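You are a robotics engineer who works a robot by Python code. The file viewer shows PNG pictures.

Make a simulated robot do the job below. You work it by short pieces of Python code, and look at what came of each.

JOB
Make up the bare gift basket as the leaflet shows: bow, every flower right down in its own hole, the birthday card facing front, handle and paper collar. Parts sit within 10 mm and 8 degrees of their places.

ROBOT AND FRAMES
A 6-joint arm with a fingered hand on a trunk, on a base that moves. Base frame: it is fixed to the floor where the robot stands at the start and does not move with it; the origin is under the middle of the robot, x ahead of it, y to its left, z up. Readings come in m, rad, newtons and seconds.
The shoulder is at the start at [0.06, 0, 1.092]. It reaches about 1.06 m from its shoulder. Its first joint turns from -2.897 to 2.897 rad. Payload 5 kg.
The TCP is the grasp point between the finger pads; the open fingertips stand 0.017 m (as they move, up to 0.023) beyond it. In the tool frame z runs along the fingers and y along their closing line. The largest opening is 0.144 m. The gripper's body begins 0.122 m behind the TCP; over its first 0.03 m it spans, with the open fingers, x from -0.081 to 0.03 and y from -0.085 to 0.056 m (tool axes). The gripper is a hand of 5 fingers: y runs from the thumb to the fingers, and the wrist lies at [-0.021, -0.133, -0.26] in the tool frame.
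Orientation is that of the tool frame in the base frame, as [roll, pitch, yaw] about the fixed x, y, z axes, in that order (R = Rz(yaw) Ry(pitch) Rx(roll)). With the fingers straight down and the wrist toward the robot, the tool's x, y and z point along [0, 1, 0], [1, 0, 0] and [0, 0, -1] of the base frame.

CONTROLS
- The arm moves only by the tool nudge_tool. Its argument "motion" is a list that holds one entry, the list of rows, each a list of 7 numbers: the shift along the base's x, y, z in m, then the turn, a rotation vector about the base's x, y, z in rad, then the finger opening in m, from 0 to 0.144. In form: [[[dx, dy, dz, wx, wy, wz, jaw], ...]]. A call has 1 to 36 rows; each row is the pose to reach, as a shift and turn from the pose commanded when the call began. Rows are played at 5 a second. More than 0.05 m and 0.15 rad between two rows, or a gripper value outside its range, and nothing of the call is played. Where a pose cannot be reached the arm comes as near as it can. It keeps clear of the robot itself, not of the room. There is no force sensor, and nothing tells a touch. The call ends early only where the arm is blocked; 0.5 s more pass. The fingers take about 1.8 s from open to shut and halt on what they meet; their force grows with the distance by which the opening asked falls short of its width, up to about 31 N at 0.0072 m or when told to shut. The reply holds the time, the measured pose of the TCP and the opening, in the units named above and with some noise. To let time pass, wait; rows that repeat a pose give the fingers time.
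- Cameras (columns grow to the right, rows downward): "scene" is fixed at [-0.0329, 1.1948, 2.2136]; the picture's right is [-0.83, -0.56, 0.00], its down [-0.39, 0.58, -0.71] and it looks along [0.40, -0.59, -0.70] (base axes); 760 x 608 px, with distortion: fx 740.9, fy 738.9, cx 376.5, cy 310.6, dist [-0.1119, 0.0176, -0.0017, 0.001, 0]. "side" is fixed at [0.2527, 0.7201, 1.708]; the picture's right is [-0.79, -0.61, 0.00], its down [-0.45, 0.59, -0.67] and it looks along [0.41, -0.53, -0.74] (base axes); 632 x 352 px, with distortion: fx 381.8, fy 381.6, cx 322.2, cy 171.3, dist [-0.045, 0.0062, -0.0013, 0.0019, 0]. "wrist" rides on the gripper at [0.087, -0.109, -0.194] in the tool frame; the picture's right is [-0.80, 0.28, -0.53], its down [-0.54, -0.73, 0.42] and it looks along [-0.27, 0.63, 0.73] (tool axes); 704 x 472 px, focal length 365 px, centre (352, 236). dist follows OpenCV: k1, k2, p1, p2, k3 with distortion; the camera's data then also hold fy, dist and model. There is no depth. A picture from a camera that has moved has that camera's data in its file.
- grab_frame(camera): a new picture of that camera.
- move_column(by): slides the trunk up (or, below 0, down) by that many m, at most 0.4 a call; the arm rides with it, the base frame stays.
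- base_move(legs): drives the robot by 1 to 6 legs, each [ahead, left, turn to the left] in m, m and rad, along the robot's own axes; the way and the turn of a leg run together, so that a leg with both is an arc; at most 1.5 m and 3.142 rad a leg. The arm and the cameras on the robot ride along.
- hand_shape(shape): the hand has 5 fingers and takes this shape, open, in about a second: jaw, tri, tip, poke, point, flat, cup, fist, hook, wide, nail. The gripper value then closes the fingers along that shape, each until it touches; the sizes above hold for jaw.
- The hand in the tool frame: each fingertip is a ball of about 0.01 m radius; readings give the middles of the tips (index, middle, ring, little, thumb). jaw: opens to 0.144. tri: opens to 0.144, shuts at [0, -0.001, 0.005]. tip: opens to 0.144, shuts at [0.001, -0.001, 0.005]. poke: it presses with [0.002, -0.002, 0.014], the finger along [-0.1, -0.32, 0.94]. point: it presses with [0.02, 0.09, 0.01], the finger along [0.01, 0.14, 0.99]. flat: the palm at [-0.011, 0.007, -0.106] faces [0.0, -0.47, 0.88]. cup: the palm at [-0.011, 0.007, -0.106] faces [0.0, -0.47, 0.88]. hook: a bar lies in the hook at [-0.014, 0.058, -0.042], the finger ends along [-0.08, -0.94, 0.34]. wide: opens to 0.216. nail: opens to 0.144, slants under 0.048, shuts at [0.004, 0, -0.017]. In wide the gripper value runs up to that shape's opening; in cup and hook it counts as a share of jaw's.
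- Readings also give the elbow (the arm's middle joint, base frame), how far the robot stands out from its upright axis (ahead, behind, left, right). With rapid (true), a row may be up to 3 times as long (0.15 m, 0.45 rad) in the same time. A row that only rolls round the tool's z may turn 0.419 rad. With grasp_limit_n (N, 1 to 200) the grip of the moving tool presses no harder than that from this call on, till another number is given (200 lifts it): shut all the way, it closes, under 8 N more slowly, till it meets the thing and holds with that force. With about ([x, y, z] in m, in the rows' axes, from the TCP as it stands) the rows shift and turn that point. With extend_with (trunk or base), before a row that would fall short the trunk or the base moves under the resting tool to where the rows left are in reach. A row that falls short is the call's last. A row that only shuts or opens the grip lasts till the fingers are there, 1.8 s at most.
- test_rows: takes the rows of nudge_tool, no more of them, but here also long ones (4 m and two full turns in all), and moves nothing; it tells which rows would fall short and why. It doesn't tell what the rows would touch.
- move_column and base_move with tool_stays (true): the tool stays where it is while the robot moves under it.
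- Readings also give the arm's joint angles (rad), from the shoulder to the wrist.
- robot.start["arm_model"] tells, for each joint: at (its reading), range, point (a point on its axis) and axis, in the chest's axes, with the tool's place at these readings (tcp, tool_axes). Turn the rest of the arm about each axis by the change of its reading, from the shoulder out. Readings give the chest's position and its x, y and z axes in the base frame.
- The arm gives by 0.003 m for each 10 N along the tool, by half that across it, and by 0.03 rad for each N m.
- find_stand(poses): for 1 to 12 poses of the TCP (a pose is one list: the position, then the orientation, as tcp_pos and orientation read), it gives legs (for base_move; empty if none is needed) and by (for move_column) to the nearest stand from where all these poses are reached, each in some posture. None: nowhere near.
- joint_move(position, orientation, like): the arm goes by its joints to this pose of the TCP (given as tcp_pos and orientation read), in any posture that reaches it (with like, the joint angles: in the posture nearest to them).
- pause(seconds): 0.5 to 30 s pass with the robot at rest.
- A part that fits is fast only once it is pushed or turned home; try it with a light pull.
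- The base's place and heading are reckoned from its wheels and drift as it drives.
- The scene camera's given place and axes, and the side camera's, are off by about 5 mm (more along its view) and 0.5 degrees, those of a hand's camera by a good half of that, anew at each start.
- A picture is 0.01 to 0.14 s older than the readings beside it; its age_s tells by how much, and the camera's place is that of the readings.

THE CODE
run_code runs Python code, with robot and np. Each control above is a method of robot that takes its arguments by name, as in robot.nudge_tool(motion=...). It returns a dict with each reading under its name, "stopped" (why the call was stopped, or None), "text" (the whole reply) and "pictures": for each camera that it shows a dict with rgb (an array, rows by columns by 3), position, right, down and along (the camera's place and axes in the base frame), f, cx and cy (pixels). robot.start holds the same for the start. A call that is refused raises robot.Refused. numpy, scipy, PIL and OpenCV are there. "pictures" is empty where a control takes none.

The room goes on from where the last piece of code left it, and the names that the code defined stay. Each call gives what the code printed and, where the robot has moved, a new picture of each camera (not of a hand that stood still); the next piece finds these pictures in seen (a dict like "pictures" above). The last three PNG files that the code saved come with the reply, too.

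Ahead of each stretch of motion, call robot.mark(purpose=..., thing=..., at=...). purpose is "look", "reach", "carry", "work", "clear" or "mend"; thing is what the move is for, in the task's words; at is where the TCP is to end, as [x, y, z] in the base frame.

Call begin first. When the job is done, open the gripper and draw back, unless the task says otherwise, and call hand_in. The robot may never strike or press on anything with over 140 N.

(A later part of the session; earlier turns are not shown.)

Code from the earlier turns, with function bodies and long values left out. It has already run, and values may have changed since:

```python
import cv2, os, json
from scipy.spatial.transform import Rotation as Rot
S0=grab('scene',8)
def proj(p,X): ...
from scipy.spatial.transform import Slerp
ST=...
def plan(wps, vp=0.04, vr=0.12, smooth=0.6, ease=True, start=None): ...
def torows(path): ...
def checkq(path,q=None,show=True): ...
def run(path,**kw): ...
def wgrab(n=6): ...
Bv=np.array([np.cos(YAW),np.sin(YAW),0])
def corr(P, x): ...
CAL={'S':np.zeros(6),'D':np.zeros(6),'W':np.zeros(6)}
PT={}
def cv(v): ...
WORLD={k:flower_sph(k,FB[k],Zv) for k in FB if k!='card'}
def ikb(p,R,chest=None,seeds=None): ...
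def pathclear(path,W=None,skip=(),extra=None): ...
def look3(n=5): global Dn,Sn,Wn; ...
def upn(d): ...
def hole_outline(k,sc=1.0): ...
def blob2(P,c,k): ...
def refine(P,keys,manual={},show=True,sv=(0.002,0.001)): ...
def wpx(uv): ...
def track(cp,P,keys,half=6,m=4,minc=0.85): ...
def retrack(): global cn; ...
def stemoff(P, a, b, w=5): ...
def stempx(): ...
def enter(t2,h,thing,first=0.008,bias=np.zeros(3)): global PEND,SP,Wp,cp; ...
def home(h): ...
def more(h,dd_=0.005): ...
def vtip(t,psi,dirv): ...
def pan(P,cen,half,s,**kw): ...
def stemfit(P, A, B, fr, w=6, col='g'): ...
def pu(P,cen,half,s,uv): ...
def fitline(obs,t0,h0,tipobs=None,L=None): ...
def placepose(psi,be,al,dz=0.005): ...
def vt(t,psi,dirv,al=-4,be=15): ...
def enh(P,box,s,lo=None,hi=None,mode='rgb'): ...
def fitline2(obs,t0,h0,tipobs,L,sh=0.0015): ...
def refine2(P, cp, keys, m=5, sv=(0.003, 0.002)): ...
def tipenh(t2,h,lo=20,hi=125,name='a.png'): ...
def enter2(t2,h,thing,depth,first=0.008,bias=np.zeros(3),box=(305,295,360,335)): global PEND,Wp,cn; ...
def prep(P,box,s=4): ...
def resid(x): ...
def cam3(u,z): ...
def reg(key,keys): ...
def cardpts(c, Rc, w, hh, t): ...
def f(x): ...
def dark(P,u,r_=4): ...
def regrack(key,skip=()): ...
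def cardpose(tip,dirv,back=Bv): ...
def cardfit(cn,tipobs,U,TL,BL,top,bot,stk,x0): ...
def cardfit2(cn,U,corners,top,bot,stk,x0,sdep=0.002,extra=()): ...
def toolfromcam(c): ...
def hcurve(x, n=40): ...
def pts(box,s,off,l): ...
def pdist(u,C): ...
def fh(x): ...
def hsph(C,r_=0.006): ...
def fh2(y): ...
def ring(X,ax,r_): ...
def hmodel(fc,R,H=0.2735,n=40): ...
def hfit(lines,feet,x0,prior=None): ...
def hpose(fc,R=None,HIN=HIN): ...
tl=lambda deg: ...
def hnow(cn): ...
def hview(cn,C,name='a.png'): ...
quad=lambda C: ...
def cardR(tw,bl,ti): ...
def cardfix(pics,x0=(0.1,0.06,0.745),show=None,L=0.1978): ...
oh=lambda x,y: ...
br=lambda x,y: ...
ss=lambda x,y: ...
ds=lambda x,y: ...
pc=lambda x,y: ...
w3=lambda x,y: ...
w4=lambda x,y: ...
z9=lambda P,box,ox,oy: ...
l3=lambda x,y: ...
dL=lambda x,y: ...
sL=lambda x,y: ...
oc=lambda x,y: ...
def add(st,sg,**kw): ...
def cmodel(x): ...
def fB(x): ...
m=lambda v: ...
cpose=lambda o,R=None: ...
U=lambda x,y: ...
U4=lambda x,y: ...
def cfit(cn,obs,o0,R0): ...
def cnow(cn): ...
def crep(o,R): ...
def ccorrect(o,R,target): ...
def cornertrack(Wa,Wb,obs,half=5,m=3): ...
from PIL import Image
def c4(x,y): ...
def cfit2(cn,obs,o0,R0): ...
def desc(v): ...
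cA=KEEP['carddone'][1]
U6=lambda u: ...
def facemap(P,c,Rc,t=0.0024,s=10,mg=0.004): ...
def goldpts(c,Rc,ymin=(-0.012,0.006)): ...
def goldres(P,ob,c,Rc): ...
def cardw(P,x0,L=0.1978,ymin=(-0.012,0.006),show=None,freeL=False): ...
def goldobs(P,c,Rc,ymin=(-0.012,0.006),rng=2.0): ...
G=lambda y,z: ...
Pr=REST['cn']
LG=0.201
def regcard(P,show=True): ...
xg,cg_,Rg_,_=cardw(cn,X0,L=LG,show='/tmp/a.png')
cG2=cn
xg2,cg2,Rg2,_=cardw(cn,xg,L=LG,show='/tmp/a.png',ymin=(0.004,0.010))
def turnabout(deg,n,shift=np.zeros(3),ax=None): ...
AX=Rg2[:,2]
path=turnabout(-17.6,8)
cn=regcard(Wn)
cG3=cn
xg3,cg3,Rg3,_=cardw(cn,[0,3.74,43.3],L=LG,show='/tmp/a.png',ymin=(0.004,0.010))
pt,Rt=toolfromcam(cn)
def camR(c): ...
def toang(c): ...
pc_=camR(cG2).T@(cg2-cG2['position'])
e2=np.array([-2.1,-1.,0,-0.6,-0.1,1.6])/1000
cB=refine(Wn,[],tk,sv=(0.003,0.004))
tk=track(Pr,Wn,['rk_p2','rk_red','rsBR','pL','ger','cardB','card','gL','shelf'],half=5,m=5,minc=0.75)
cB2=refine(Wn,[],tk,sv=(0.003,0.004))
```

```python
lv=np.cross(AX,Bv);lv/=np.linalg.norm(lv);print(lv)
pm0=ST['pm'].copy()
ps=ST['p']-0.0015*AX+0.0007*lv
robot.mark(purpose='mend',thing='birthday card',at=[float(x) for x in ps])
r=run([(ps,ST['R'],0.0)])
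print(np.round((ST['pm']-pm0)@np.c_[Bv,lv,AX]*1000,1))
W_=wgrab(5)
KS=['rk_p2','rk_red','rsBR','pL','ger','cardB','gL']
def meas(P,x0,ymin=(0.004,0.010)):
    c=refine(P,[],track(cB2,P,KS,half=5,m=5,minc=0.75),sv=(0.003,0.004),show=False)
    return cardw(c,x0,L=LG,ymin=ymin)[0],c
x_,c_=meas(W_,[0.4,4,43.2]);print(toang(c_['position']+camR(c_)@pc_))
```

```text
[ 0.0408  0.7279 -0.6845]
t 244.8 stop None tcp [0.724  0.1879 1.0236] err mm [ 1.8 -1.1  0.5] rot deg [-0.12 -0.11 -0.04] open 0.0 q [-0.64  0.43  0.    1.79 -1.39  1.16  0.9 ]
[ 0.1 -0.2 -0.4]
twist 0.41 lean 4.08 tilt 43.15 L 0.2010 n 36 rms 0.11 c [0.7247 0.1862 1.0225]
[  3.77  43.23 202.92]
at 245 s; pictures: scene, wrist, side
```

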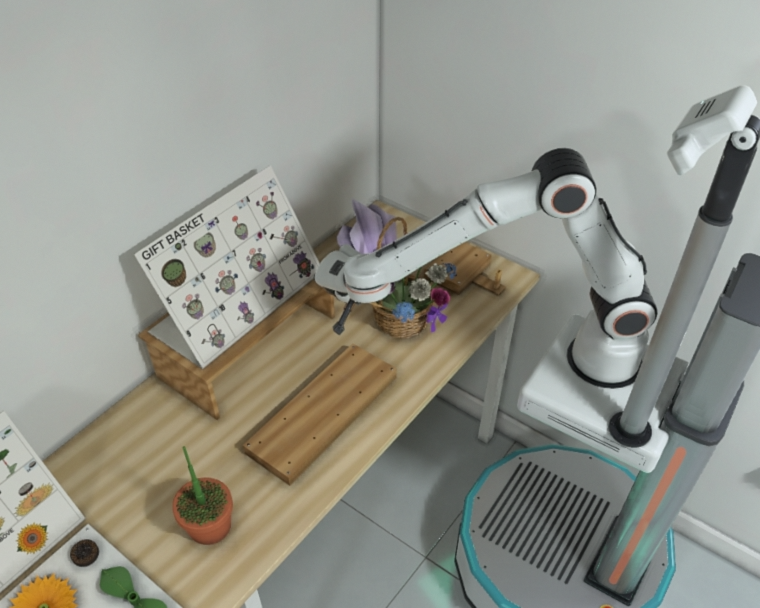

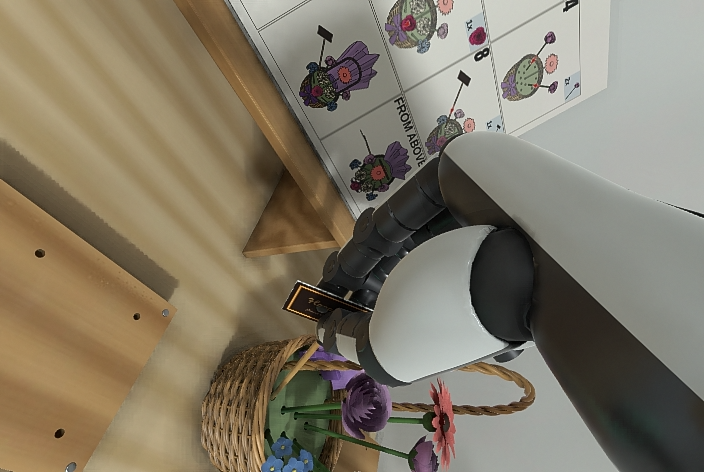

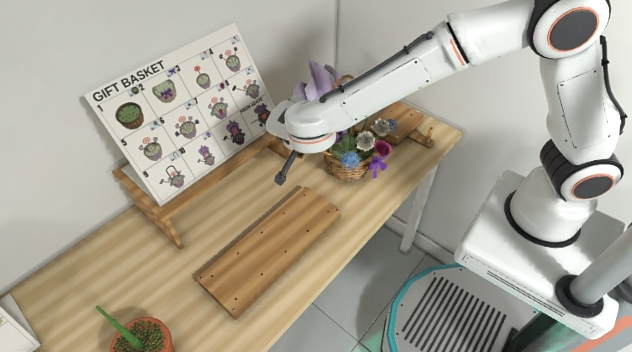

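```python
robot.mark(purpose='clear',thing='birthday card',at=[float(x) for x in ST['p']])
r=run([(ST['p'],ST['R'],0.026)])
LOG2=[]
x_=[0.4,4.0,43.2]
W_=wgrab(5);x_,cfix=meas(W_,x_,ymin=(-0.012,0.006));LOG2.append((r['clock'],x_,W_))
for dt in (1,2):
    r=robot.pause(seconds=dt);W_=wgrab(5);print(r['clock'],end=' ')
    x_,c_=meas(W_,x_,ymin=(-0.012,0.006));LOG2.append((r['clock'],x_,W_))
Image.fromarray(np.hstack([cv2.resize(w['rgb'][260:420,260:400],None,fx=4,fy=4,interpolation=cv2.INTER_CUBIC) for t,x,w in LOG2])).save('/tmp/a.png')
```

```text
t 246.5 stop None tcp [0.7243 0.1892 1.0234] err mm [2.1 0.2 0.3] rot deg [-0.12 -0.11 -0.15] open 0.0246 q [-0.64  0.43  0.    1.79 -1.39  1.16  0.9 ]
twist 0.63 lean 3.94 tilt 43.02 L 0.2010 n 46 rms 0.12 c [0.7243 0.1859 1.0228]
247.5 twist 0.66 lean 3.99 tilt 43.00 L 0.2010 n 46 rms 0.13 c [0.7244 0.1859 1.0229]
249.5 twist 0.66 lean 3.98 tilt 43.01 L 0.2010 n 46 rms 0.13 c [0.7244 0.1859 1.0229]
at 249 s; pictures: scene, wrist, side, a.png
```

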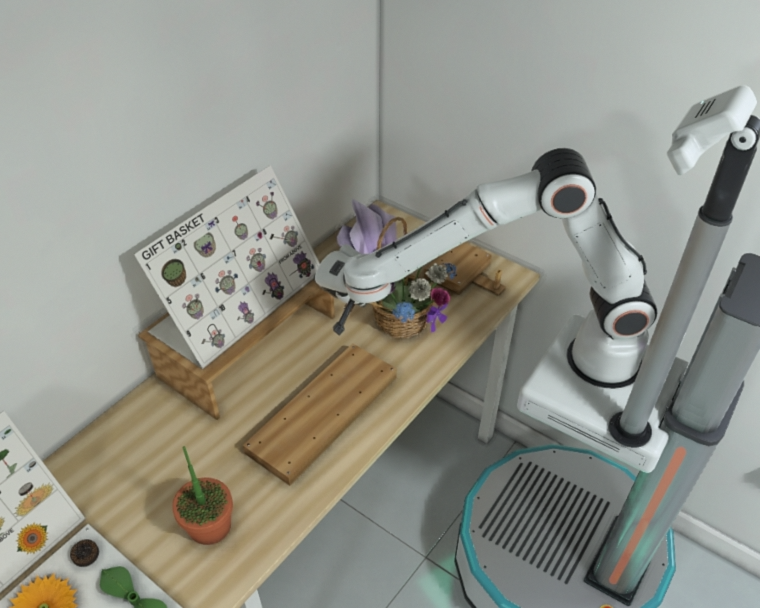

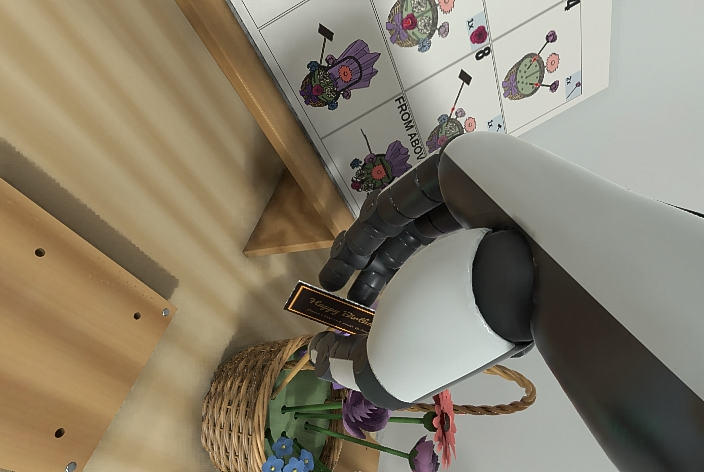

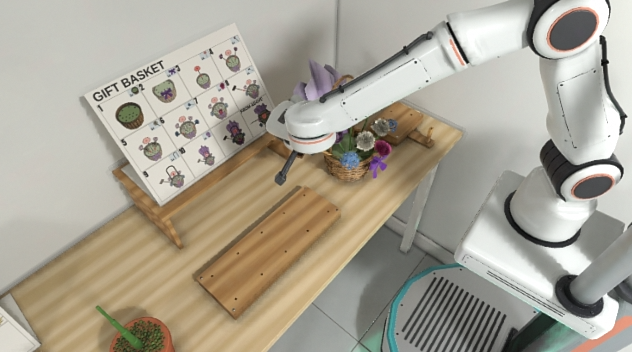

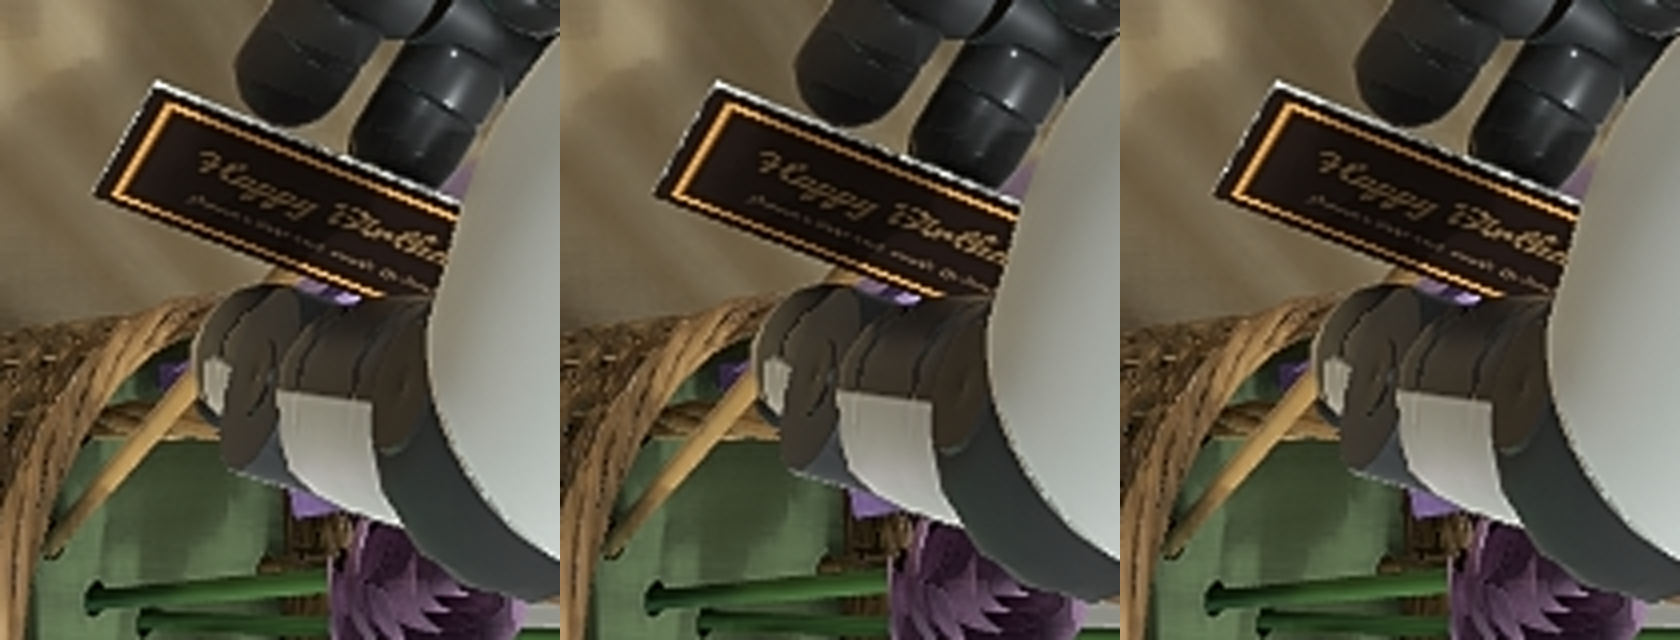

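```python
for dt in (6,10):
    r=robot.pause(seconds=dt);W_=wgrab(5);print(r['clock'],end=' ')
    x_,c_=meas(W_,x_,ymin=(-0.012,0.006));LOG2.append((r['clock'],x_,W_))
```

```text
255.5 twist 0.64 lean 3.96 tilt 43.03 L 0.2010 n 46 rms 0.13 c [0.7243 0.1859 1.0228]
265.5 twist 0.66 lean 3.99 tilt 43.00 L 0.2010 n 46 rms 0.13 c [0.7244 0.1859 1.0229]
at 265 s; pictures: scene, wrist, side
```

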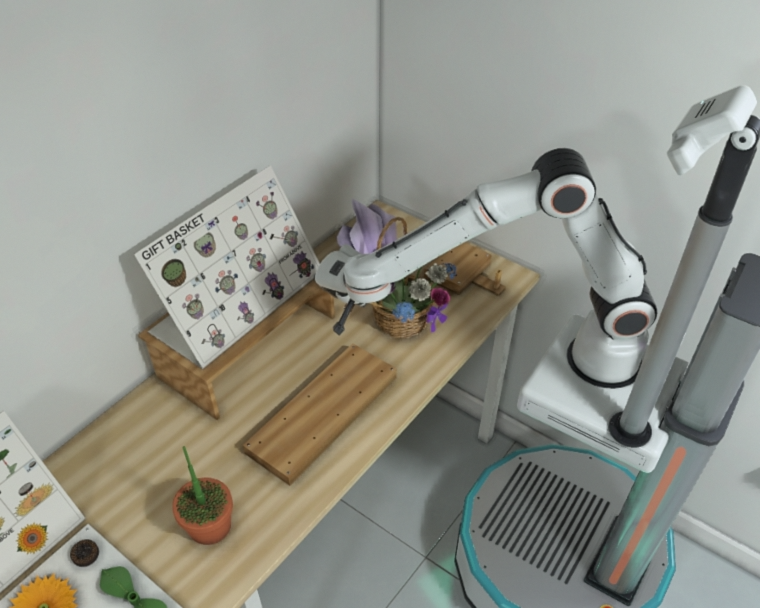

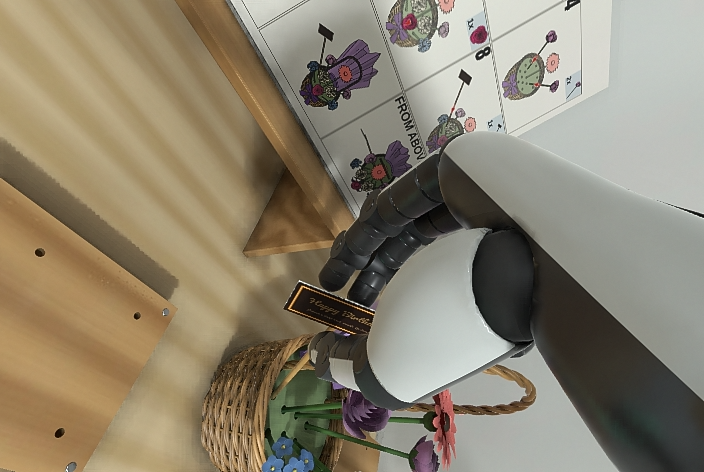

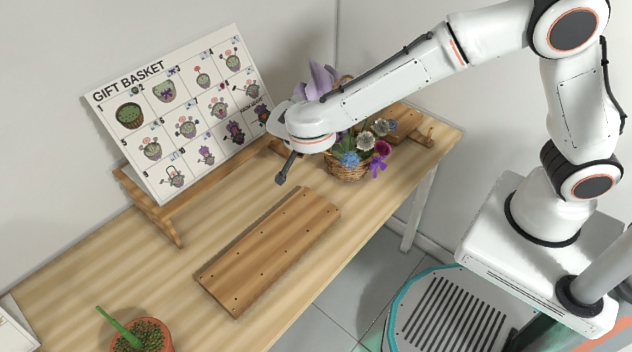

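```python
print(robot.start['tcp_pos'],robot.start['orientation'])
Rn_=cardR(*np.radians([0.66,3.99,43.0]));cN=PT['card']+0.199*Rn_[:,2]
sp=[np.r_[cN+Rn_@[-0.001,y,z],0.002] for y in np.arange(-0.036,0.0361,0.004) for z in np.arange(-0.018,0.0181,0.004)]+[np.r_[PT['card']+s*Rn_[:,2],0.002] for s in np.arange(0,0.2,0.005)]
WORLD['in_card']=np.array(sp)
Rdown=np.array([[0,1,0],[1,0,0],[0,0,-1.]]).T
p0=ST['p'].copy();R0=ST['R'].copy()
heads={'ger':(0.707,-0.003,1.04),'pL':(0.695,0.084,1.0),'pR':(0.683,-0.086,1.0),'bR':(0.62,-0.097,0.953),'rose':(0.58,0.008,0.955),'bow':(0.6,0.006,0.87),'card':cN,'top':(0.7385,0,1.116),'peak':(0.866,-0.009,1.125)}
def campose(p,R):
    return dict(position=p+R@[0.087,-0.109,-0.194],right=R@[-0.80,0.28,-0.53],down=R@[-0.54,-0.73,0.42],along=R@[-0.27,0.63,0.73],f=365,cx=352,cy=236)
for pf,Rf_ in [((0.48,-0.02,1.17),Rdown),((0.48,-0.08,1.15),Rdown),((0.5,0.0,1.15),Rot.from_rotvec([0,0,-0.3]).as_matrix()@Rdown),((0.5,0.0,1.15),Rot.from_rotvec([0,0,-0.5]).as_matrix()@Rdown)]:
    c=campose(np.array(pf),Rf_);print(pf,{k:tuple(int(x) for x in proj(c,np.array(v))[0]) for k,v in heads.items()},np.round(ikb(np.array(pf),Rf_)[0],2))
```

```text
[0.4408, -0.269, 1.1764] [3.141, 0.0, 1.57]
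(0.48, -0.02, 1.17) {'ger': (334, 181), 'pL': (260, 164), 'pR': (363, 242), 'bR': (338, 295), 'rose': (259, 279), 'bow': (246, 288), 'card': (204, 90), 'top': (372, 128), 'peak': (403, 78)} [ 0.23 -0.78  0.    2.47 -0.07  0.97 -0.57]
(0.48, -0.08, 1.15) {'ger': (301, 143), 'pL': (222, 125), 'pR': (335, 211), 'bR': (308, 267), 'rose': (220, 246), 'bow': (212, 261), 'card': (160, 43), 'top': (340, 83), 'peak': (378, 36)} [ 0.51 -0.69  0.    2.47  0.16  0.96 -0.96]
(0.5, 0.0, 1.15) {'ger': (306, 167), 'pL': (219, 165), 'pR': (348, 222), 'bR': (334, 281), 'rose': (253, 290), 'bow': (236, 296), 'card': (129, 92), 'top': (338, 102), 'peak': (354, 31)} [-0.08 -0.72  0.    2.49 -0.56  0.92  0.3 ]
(0.5, 0.0, 1.15) {'ger': (272, 155), 'pL': (178, 166), 'pR': (323, 204), 'bR': (318, 264), 'rose': (239, 289), 'bow': (220, 295), 'card': (61, 100), 'top': (296, 83), 'peak': (299, -1)} [-0.2  -0.68  0.    2.47 -0.8   1.05  0.65]
at 265 s; pictures: none, as the robot has not moved
```

```python
Rf_=Rot.from_rotvec([0,0,-0.45]).as_matrix()@Rdown;pf=np.array([0.54,0.02,1.18])
Rm_=Slerp([0,1],Rot.from_matrix([R0,Rf_]))
an=Rn_[:,2]
path=plan([(p0+0.02*an,R0,0.04,0.018),(p0+0.065*an,R0,0.06,0.03),(np.array([0.655,0.17,1.16]),Rm_(0.5).as_matrix(),0.08),(pf,Rf_,0.10)],smooth=0.6)
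cl=pathclear(path);print(cl);Q=checkq(path)
tr=robot.test_rows(motion=[torows(path)]);print(tr['text'])
assert min(c[0] for c in cl)>0.004 and 'every row is in reach' in tr['text']
robot.mark(purpose='clear',thing='birthday card',at=[float(x) for x in pf])
r=run(path)
look3(8);print(cardfix([Dn,Sn],show='/tmp/a.png'))
```

```text
min clearance (0.011, 'middle', 'in_card') row 0 of 13
[(0.011, 'middle', 'in_card'), (0.016, 'middle', 'in_card'), (0.03, 'middle', 'in_card'), (0.039, 'middle', 'in_card'), (0.042, 'middle', 'in_card'), (0.056, 'index', 'in_card'), (0.076, 'index', 'in_card'), (0.097, 'index', 'in_card'), (0.097, 'middle', 'in_handle'), (0.103, 'index', 'in_handle'), (0.114, 'index', 'in_handle'), (0.127, 'index', 'in_handle'), (0.135, 'index', 'in_handle')]
n 13 maxerr 0.0000 maxstep 0.12 min|q5| 1.06 end [-0.22 -0.56  0.    2.32 -0.78  1.06  0.6 ]
every row is in reach
fingertips at the last pose, as now bent (base frame): [[0.567, 0.021, 1.174], [0.557, -0.002, 1.174], [0.517, -0.008, 1.258], [0.507, -0.022, 1.267], [0.52, 0.03, 1.175]]
t 268.9 stop None tcp [0.5415 0.0205 1.1793] err mm [ 1.5  0.5 -0.7] rot deg [-0.19 -0.14  0.01] open 0.1006 q [-0.23 -0.55  0.    2.32 -0.79  1.06  0.62]
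card twist 0.3 back lean 3.77 tilt 43.17
[ 0.3459  3.7652 43.1655]
at 269 s; pictures: scene, wrist, side, a.png
```

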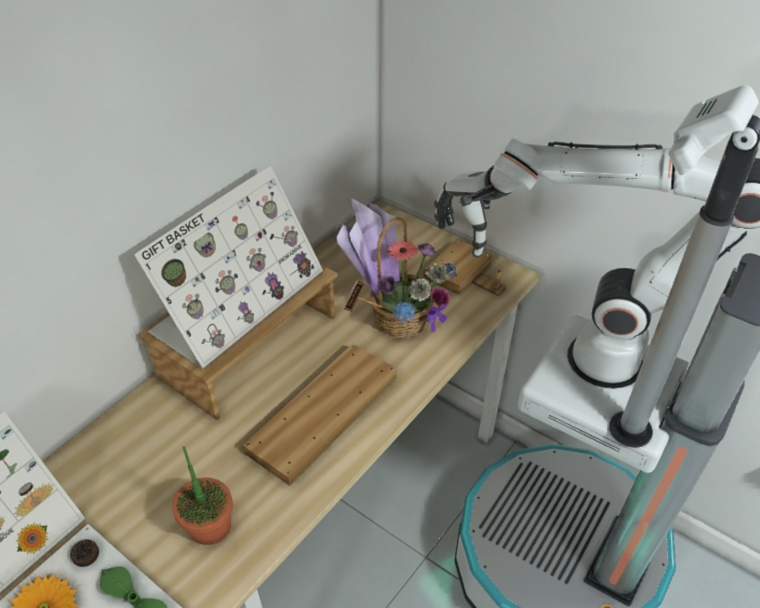

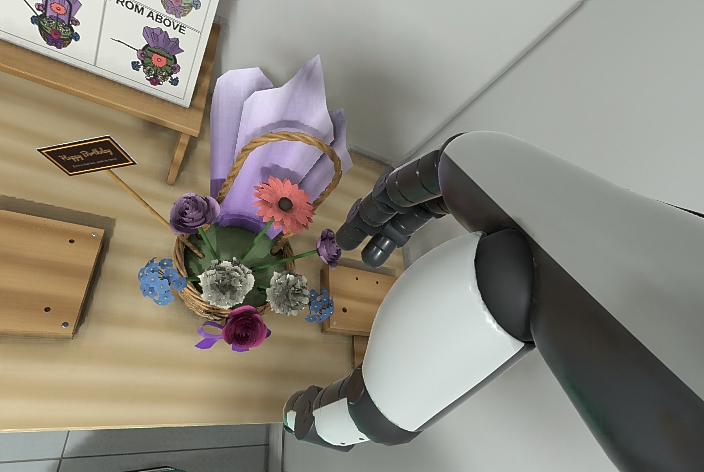

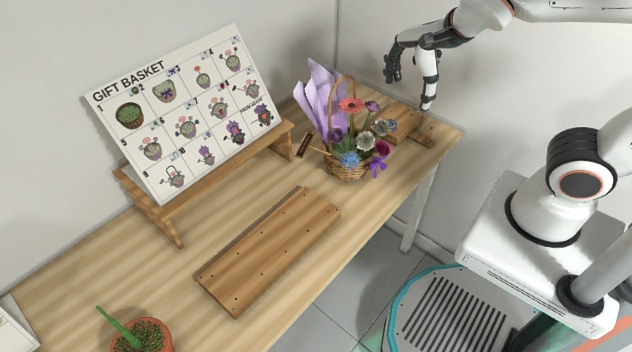

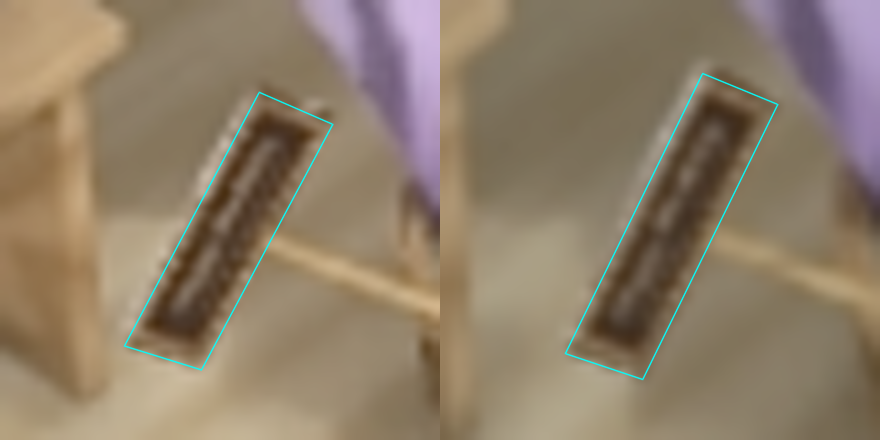

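```python
Wa,Sa,Da=Wn,Sn,Dn
r=robot.pause(seconds=12);look3(8);print(r['clock'],cardfix([Dn,Sn]))
print('change',[float(np.abs(cv2.GaussianBlur(a['rgb'].astype(np.float32)-b['rgb'].astype(np.float32),(0,0),1.5)).max()) for a,b in((Wa,Wn),(Sa,Sn),(Da,Dn))])
Image.fromarray(Wn['rgb']).crop((20,0,380,370)).resize((1260,1295),Image.BICUBIC).save('/tmp/a.png')
A=Image.fromarray(Sn['rgb']).crop((320,185,480,350)).resize((960,990),Image.BICUBIC);B=Image.fromarray(Dn['rgb']).crop((280,48,410,190)).resize((906,990),Image.BICUBIC)
Image.fromarray(np.hstack([np.array(A),np.array(B)])).save('/tmp/b.png')
Image.fromarray(np.hstack([S0['rgb'],Sn['rgb']])).save('/tmp/c.png')
```

```text
card twist 0.4 back lean 3.77 tilt 43.17
280.9 [ 0.3579  3.7673 43.1686]
change [64.3581771850586, 11.082763671875, 6.124941349029541]
at 281 s; pictures: scene, wrist, side, a.png, b.png, c.png
```

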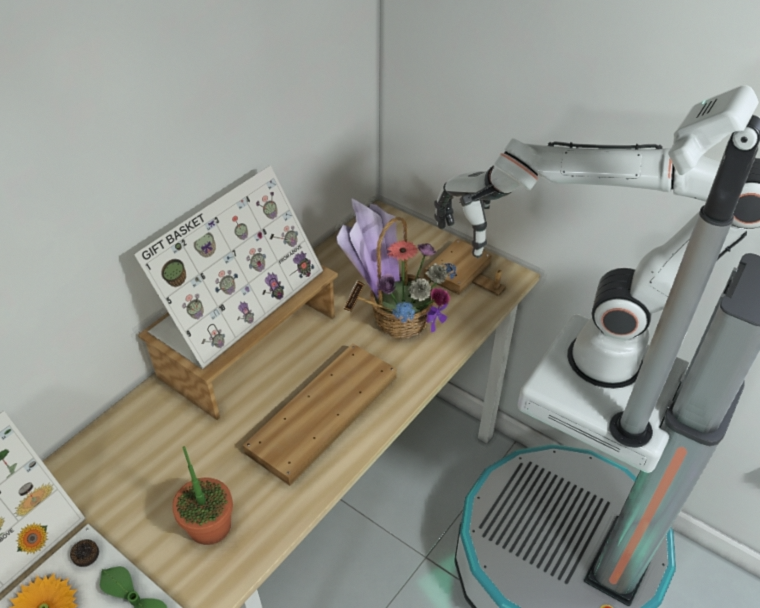

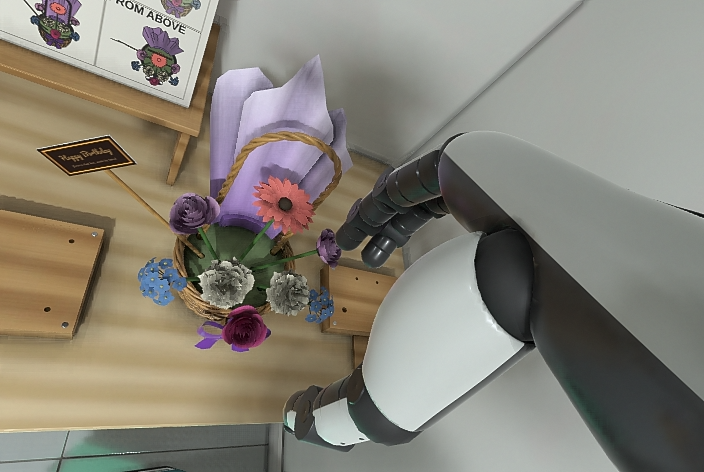

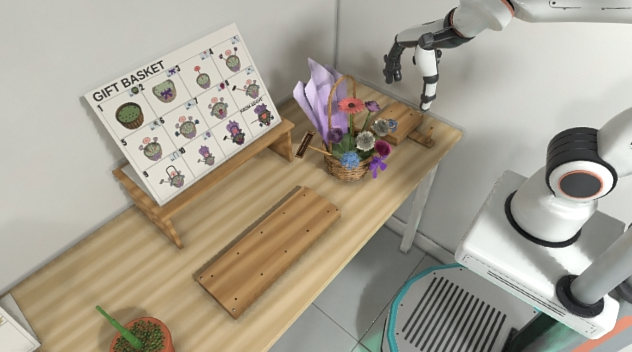

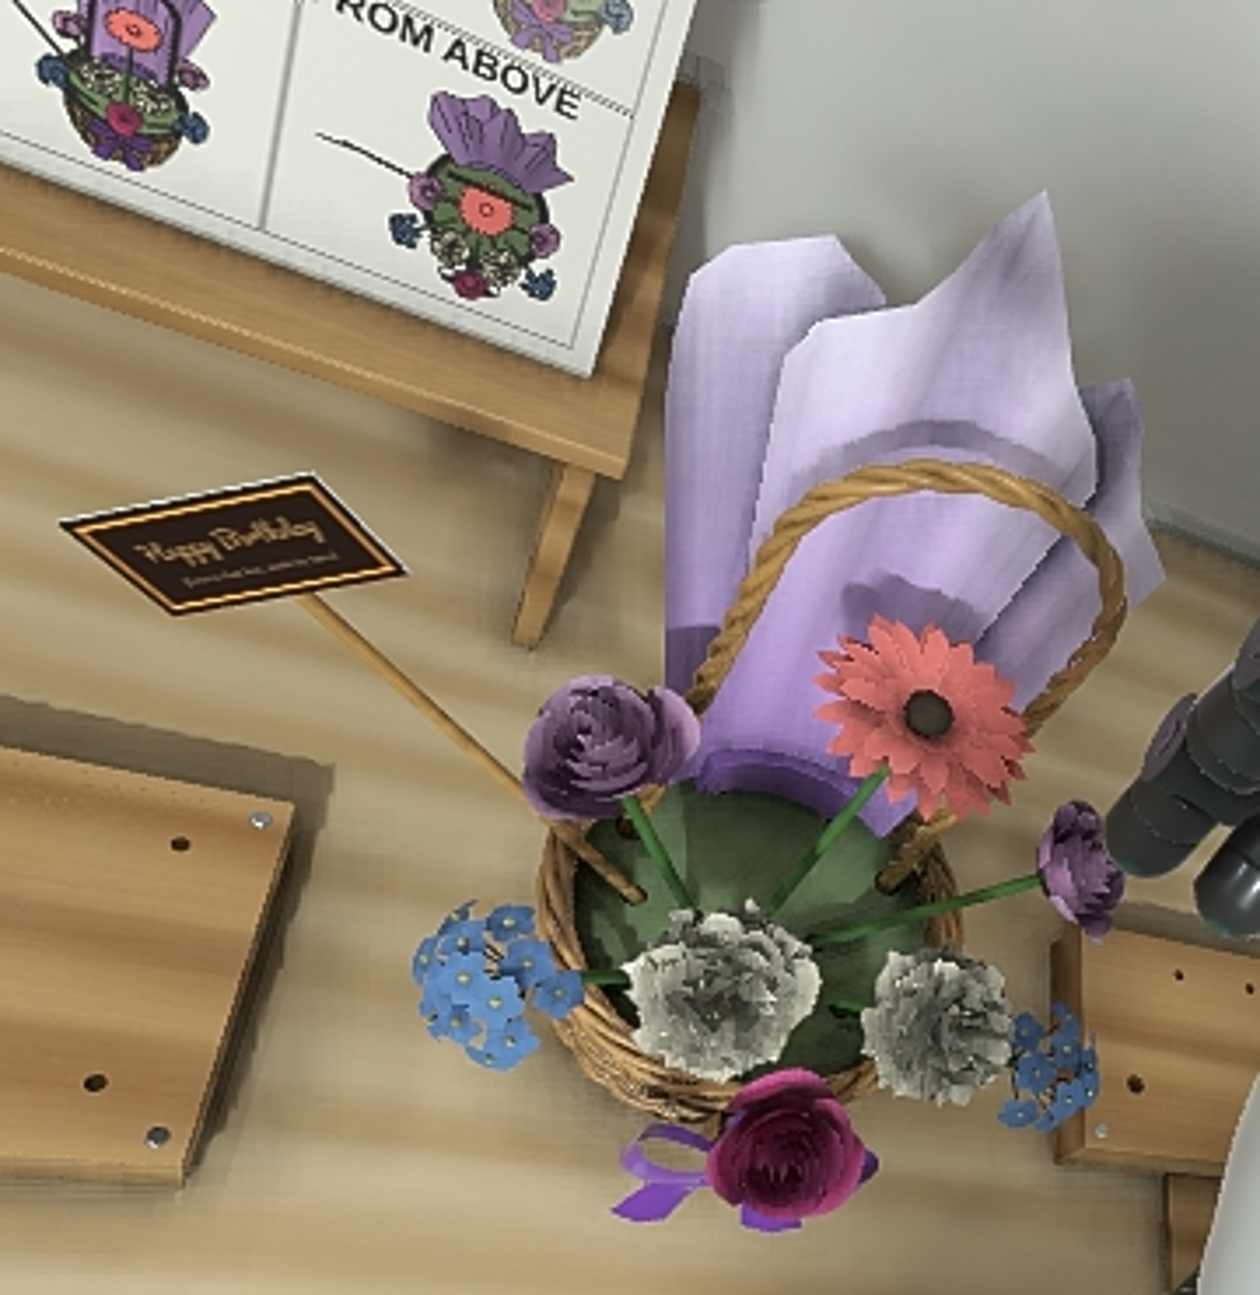

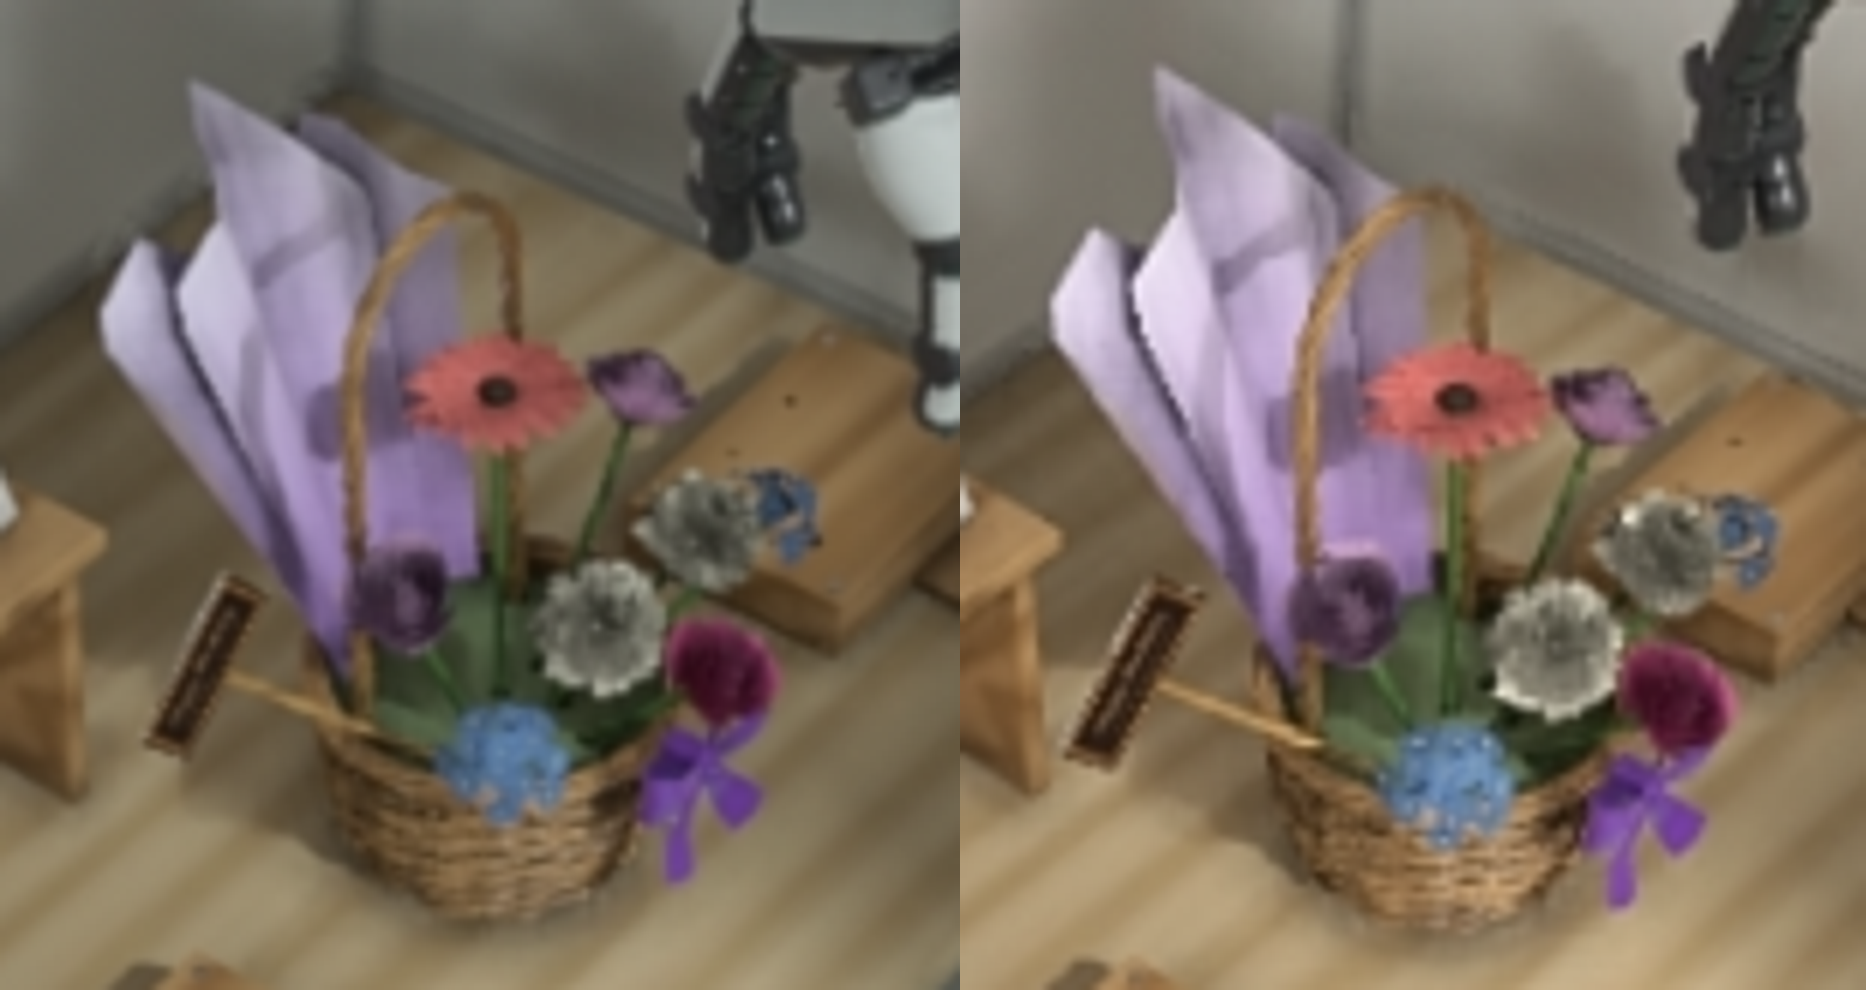

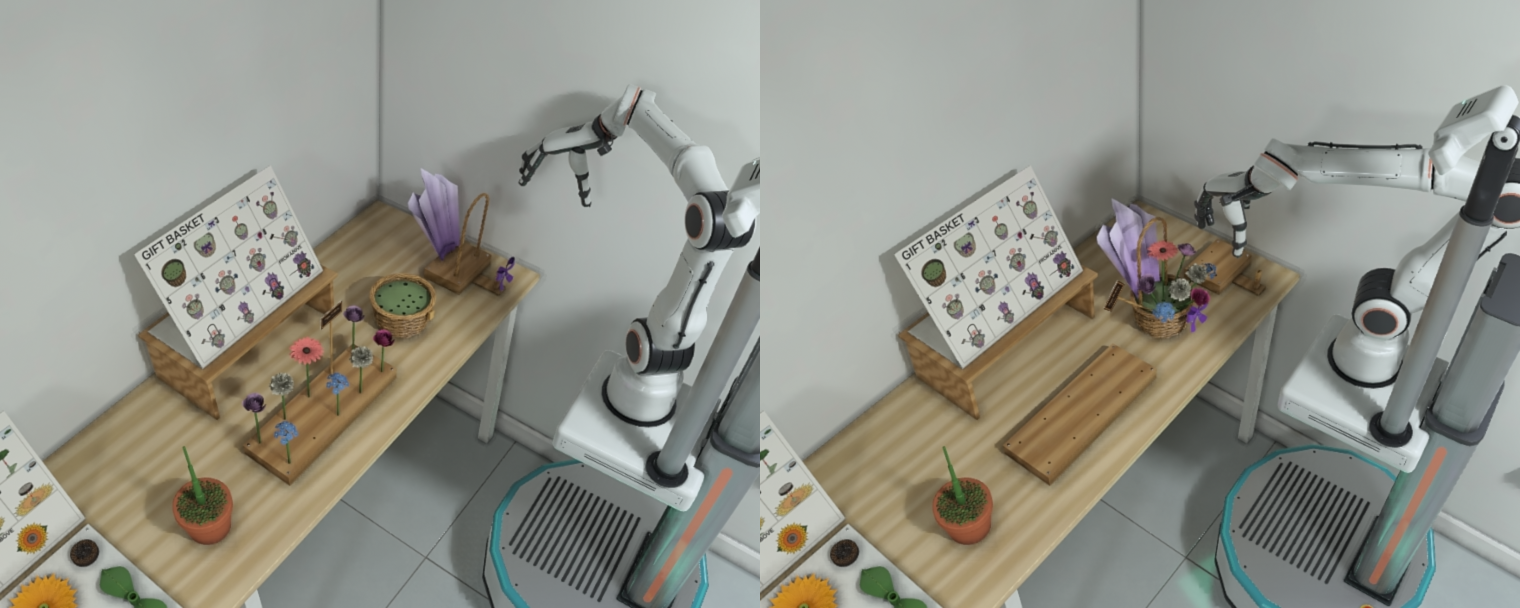

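```python
ds=[]
for a,b in((Wa,Wn),(Sa,Sn),(Da,Dn)):
    d=np.abs(cv2.GaussianBlur(a['rgb'].astype(np.float32)-b['rgb'].astype(np.float32),(0,0),1.5)).max(2);print(np.unravel_index(d.argmax(),d.shape)[::-1],d.max());ds.append(d)
print('basket area: wrist',ds[0][50:355,30:330].max(),'scene',ds[1][195:340,335:455].max(),'side',ds[2][55:185,290:395].max())
Image.fromarray(np.clip(ds[0]*4,0,255).astype(np.uint8)).save('/tmp/a.png')
```

```text
(np.int64(100), np.int64(471)) 64.35818
(np.int64(575), np.int64(147)) 11.082764
(np.int64(454), np.int64(10)) 6.1249413
basket area: wrist 22.170584 scene 2.3386729 side 4.1606665
at 281 s; pictures: a.png
```

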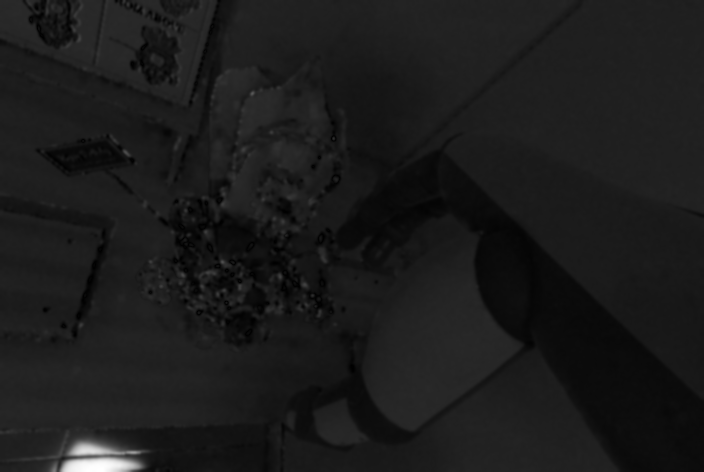

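Request:
hand_in()

```text
Handed in.
```

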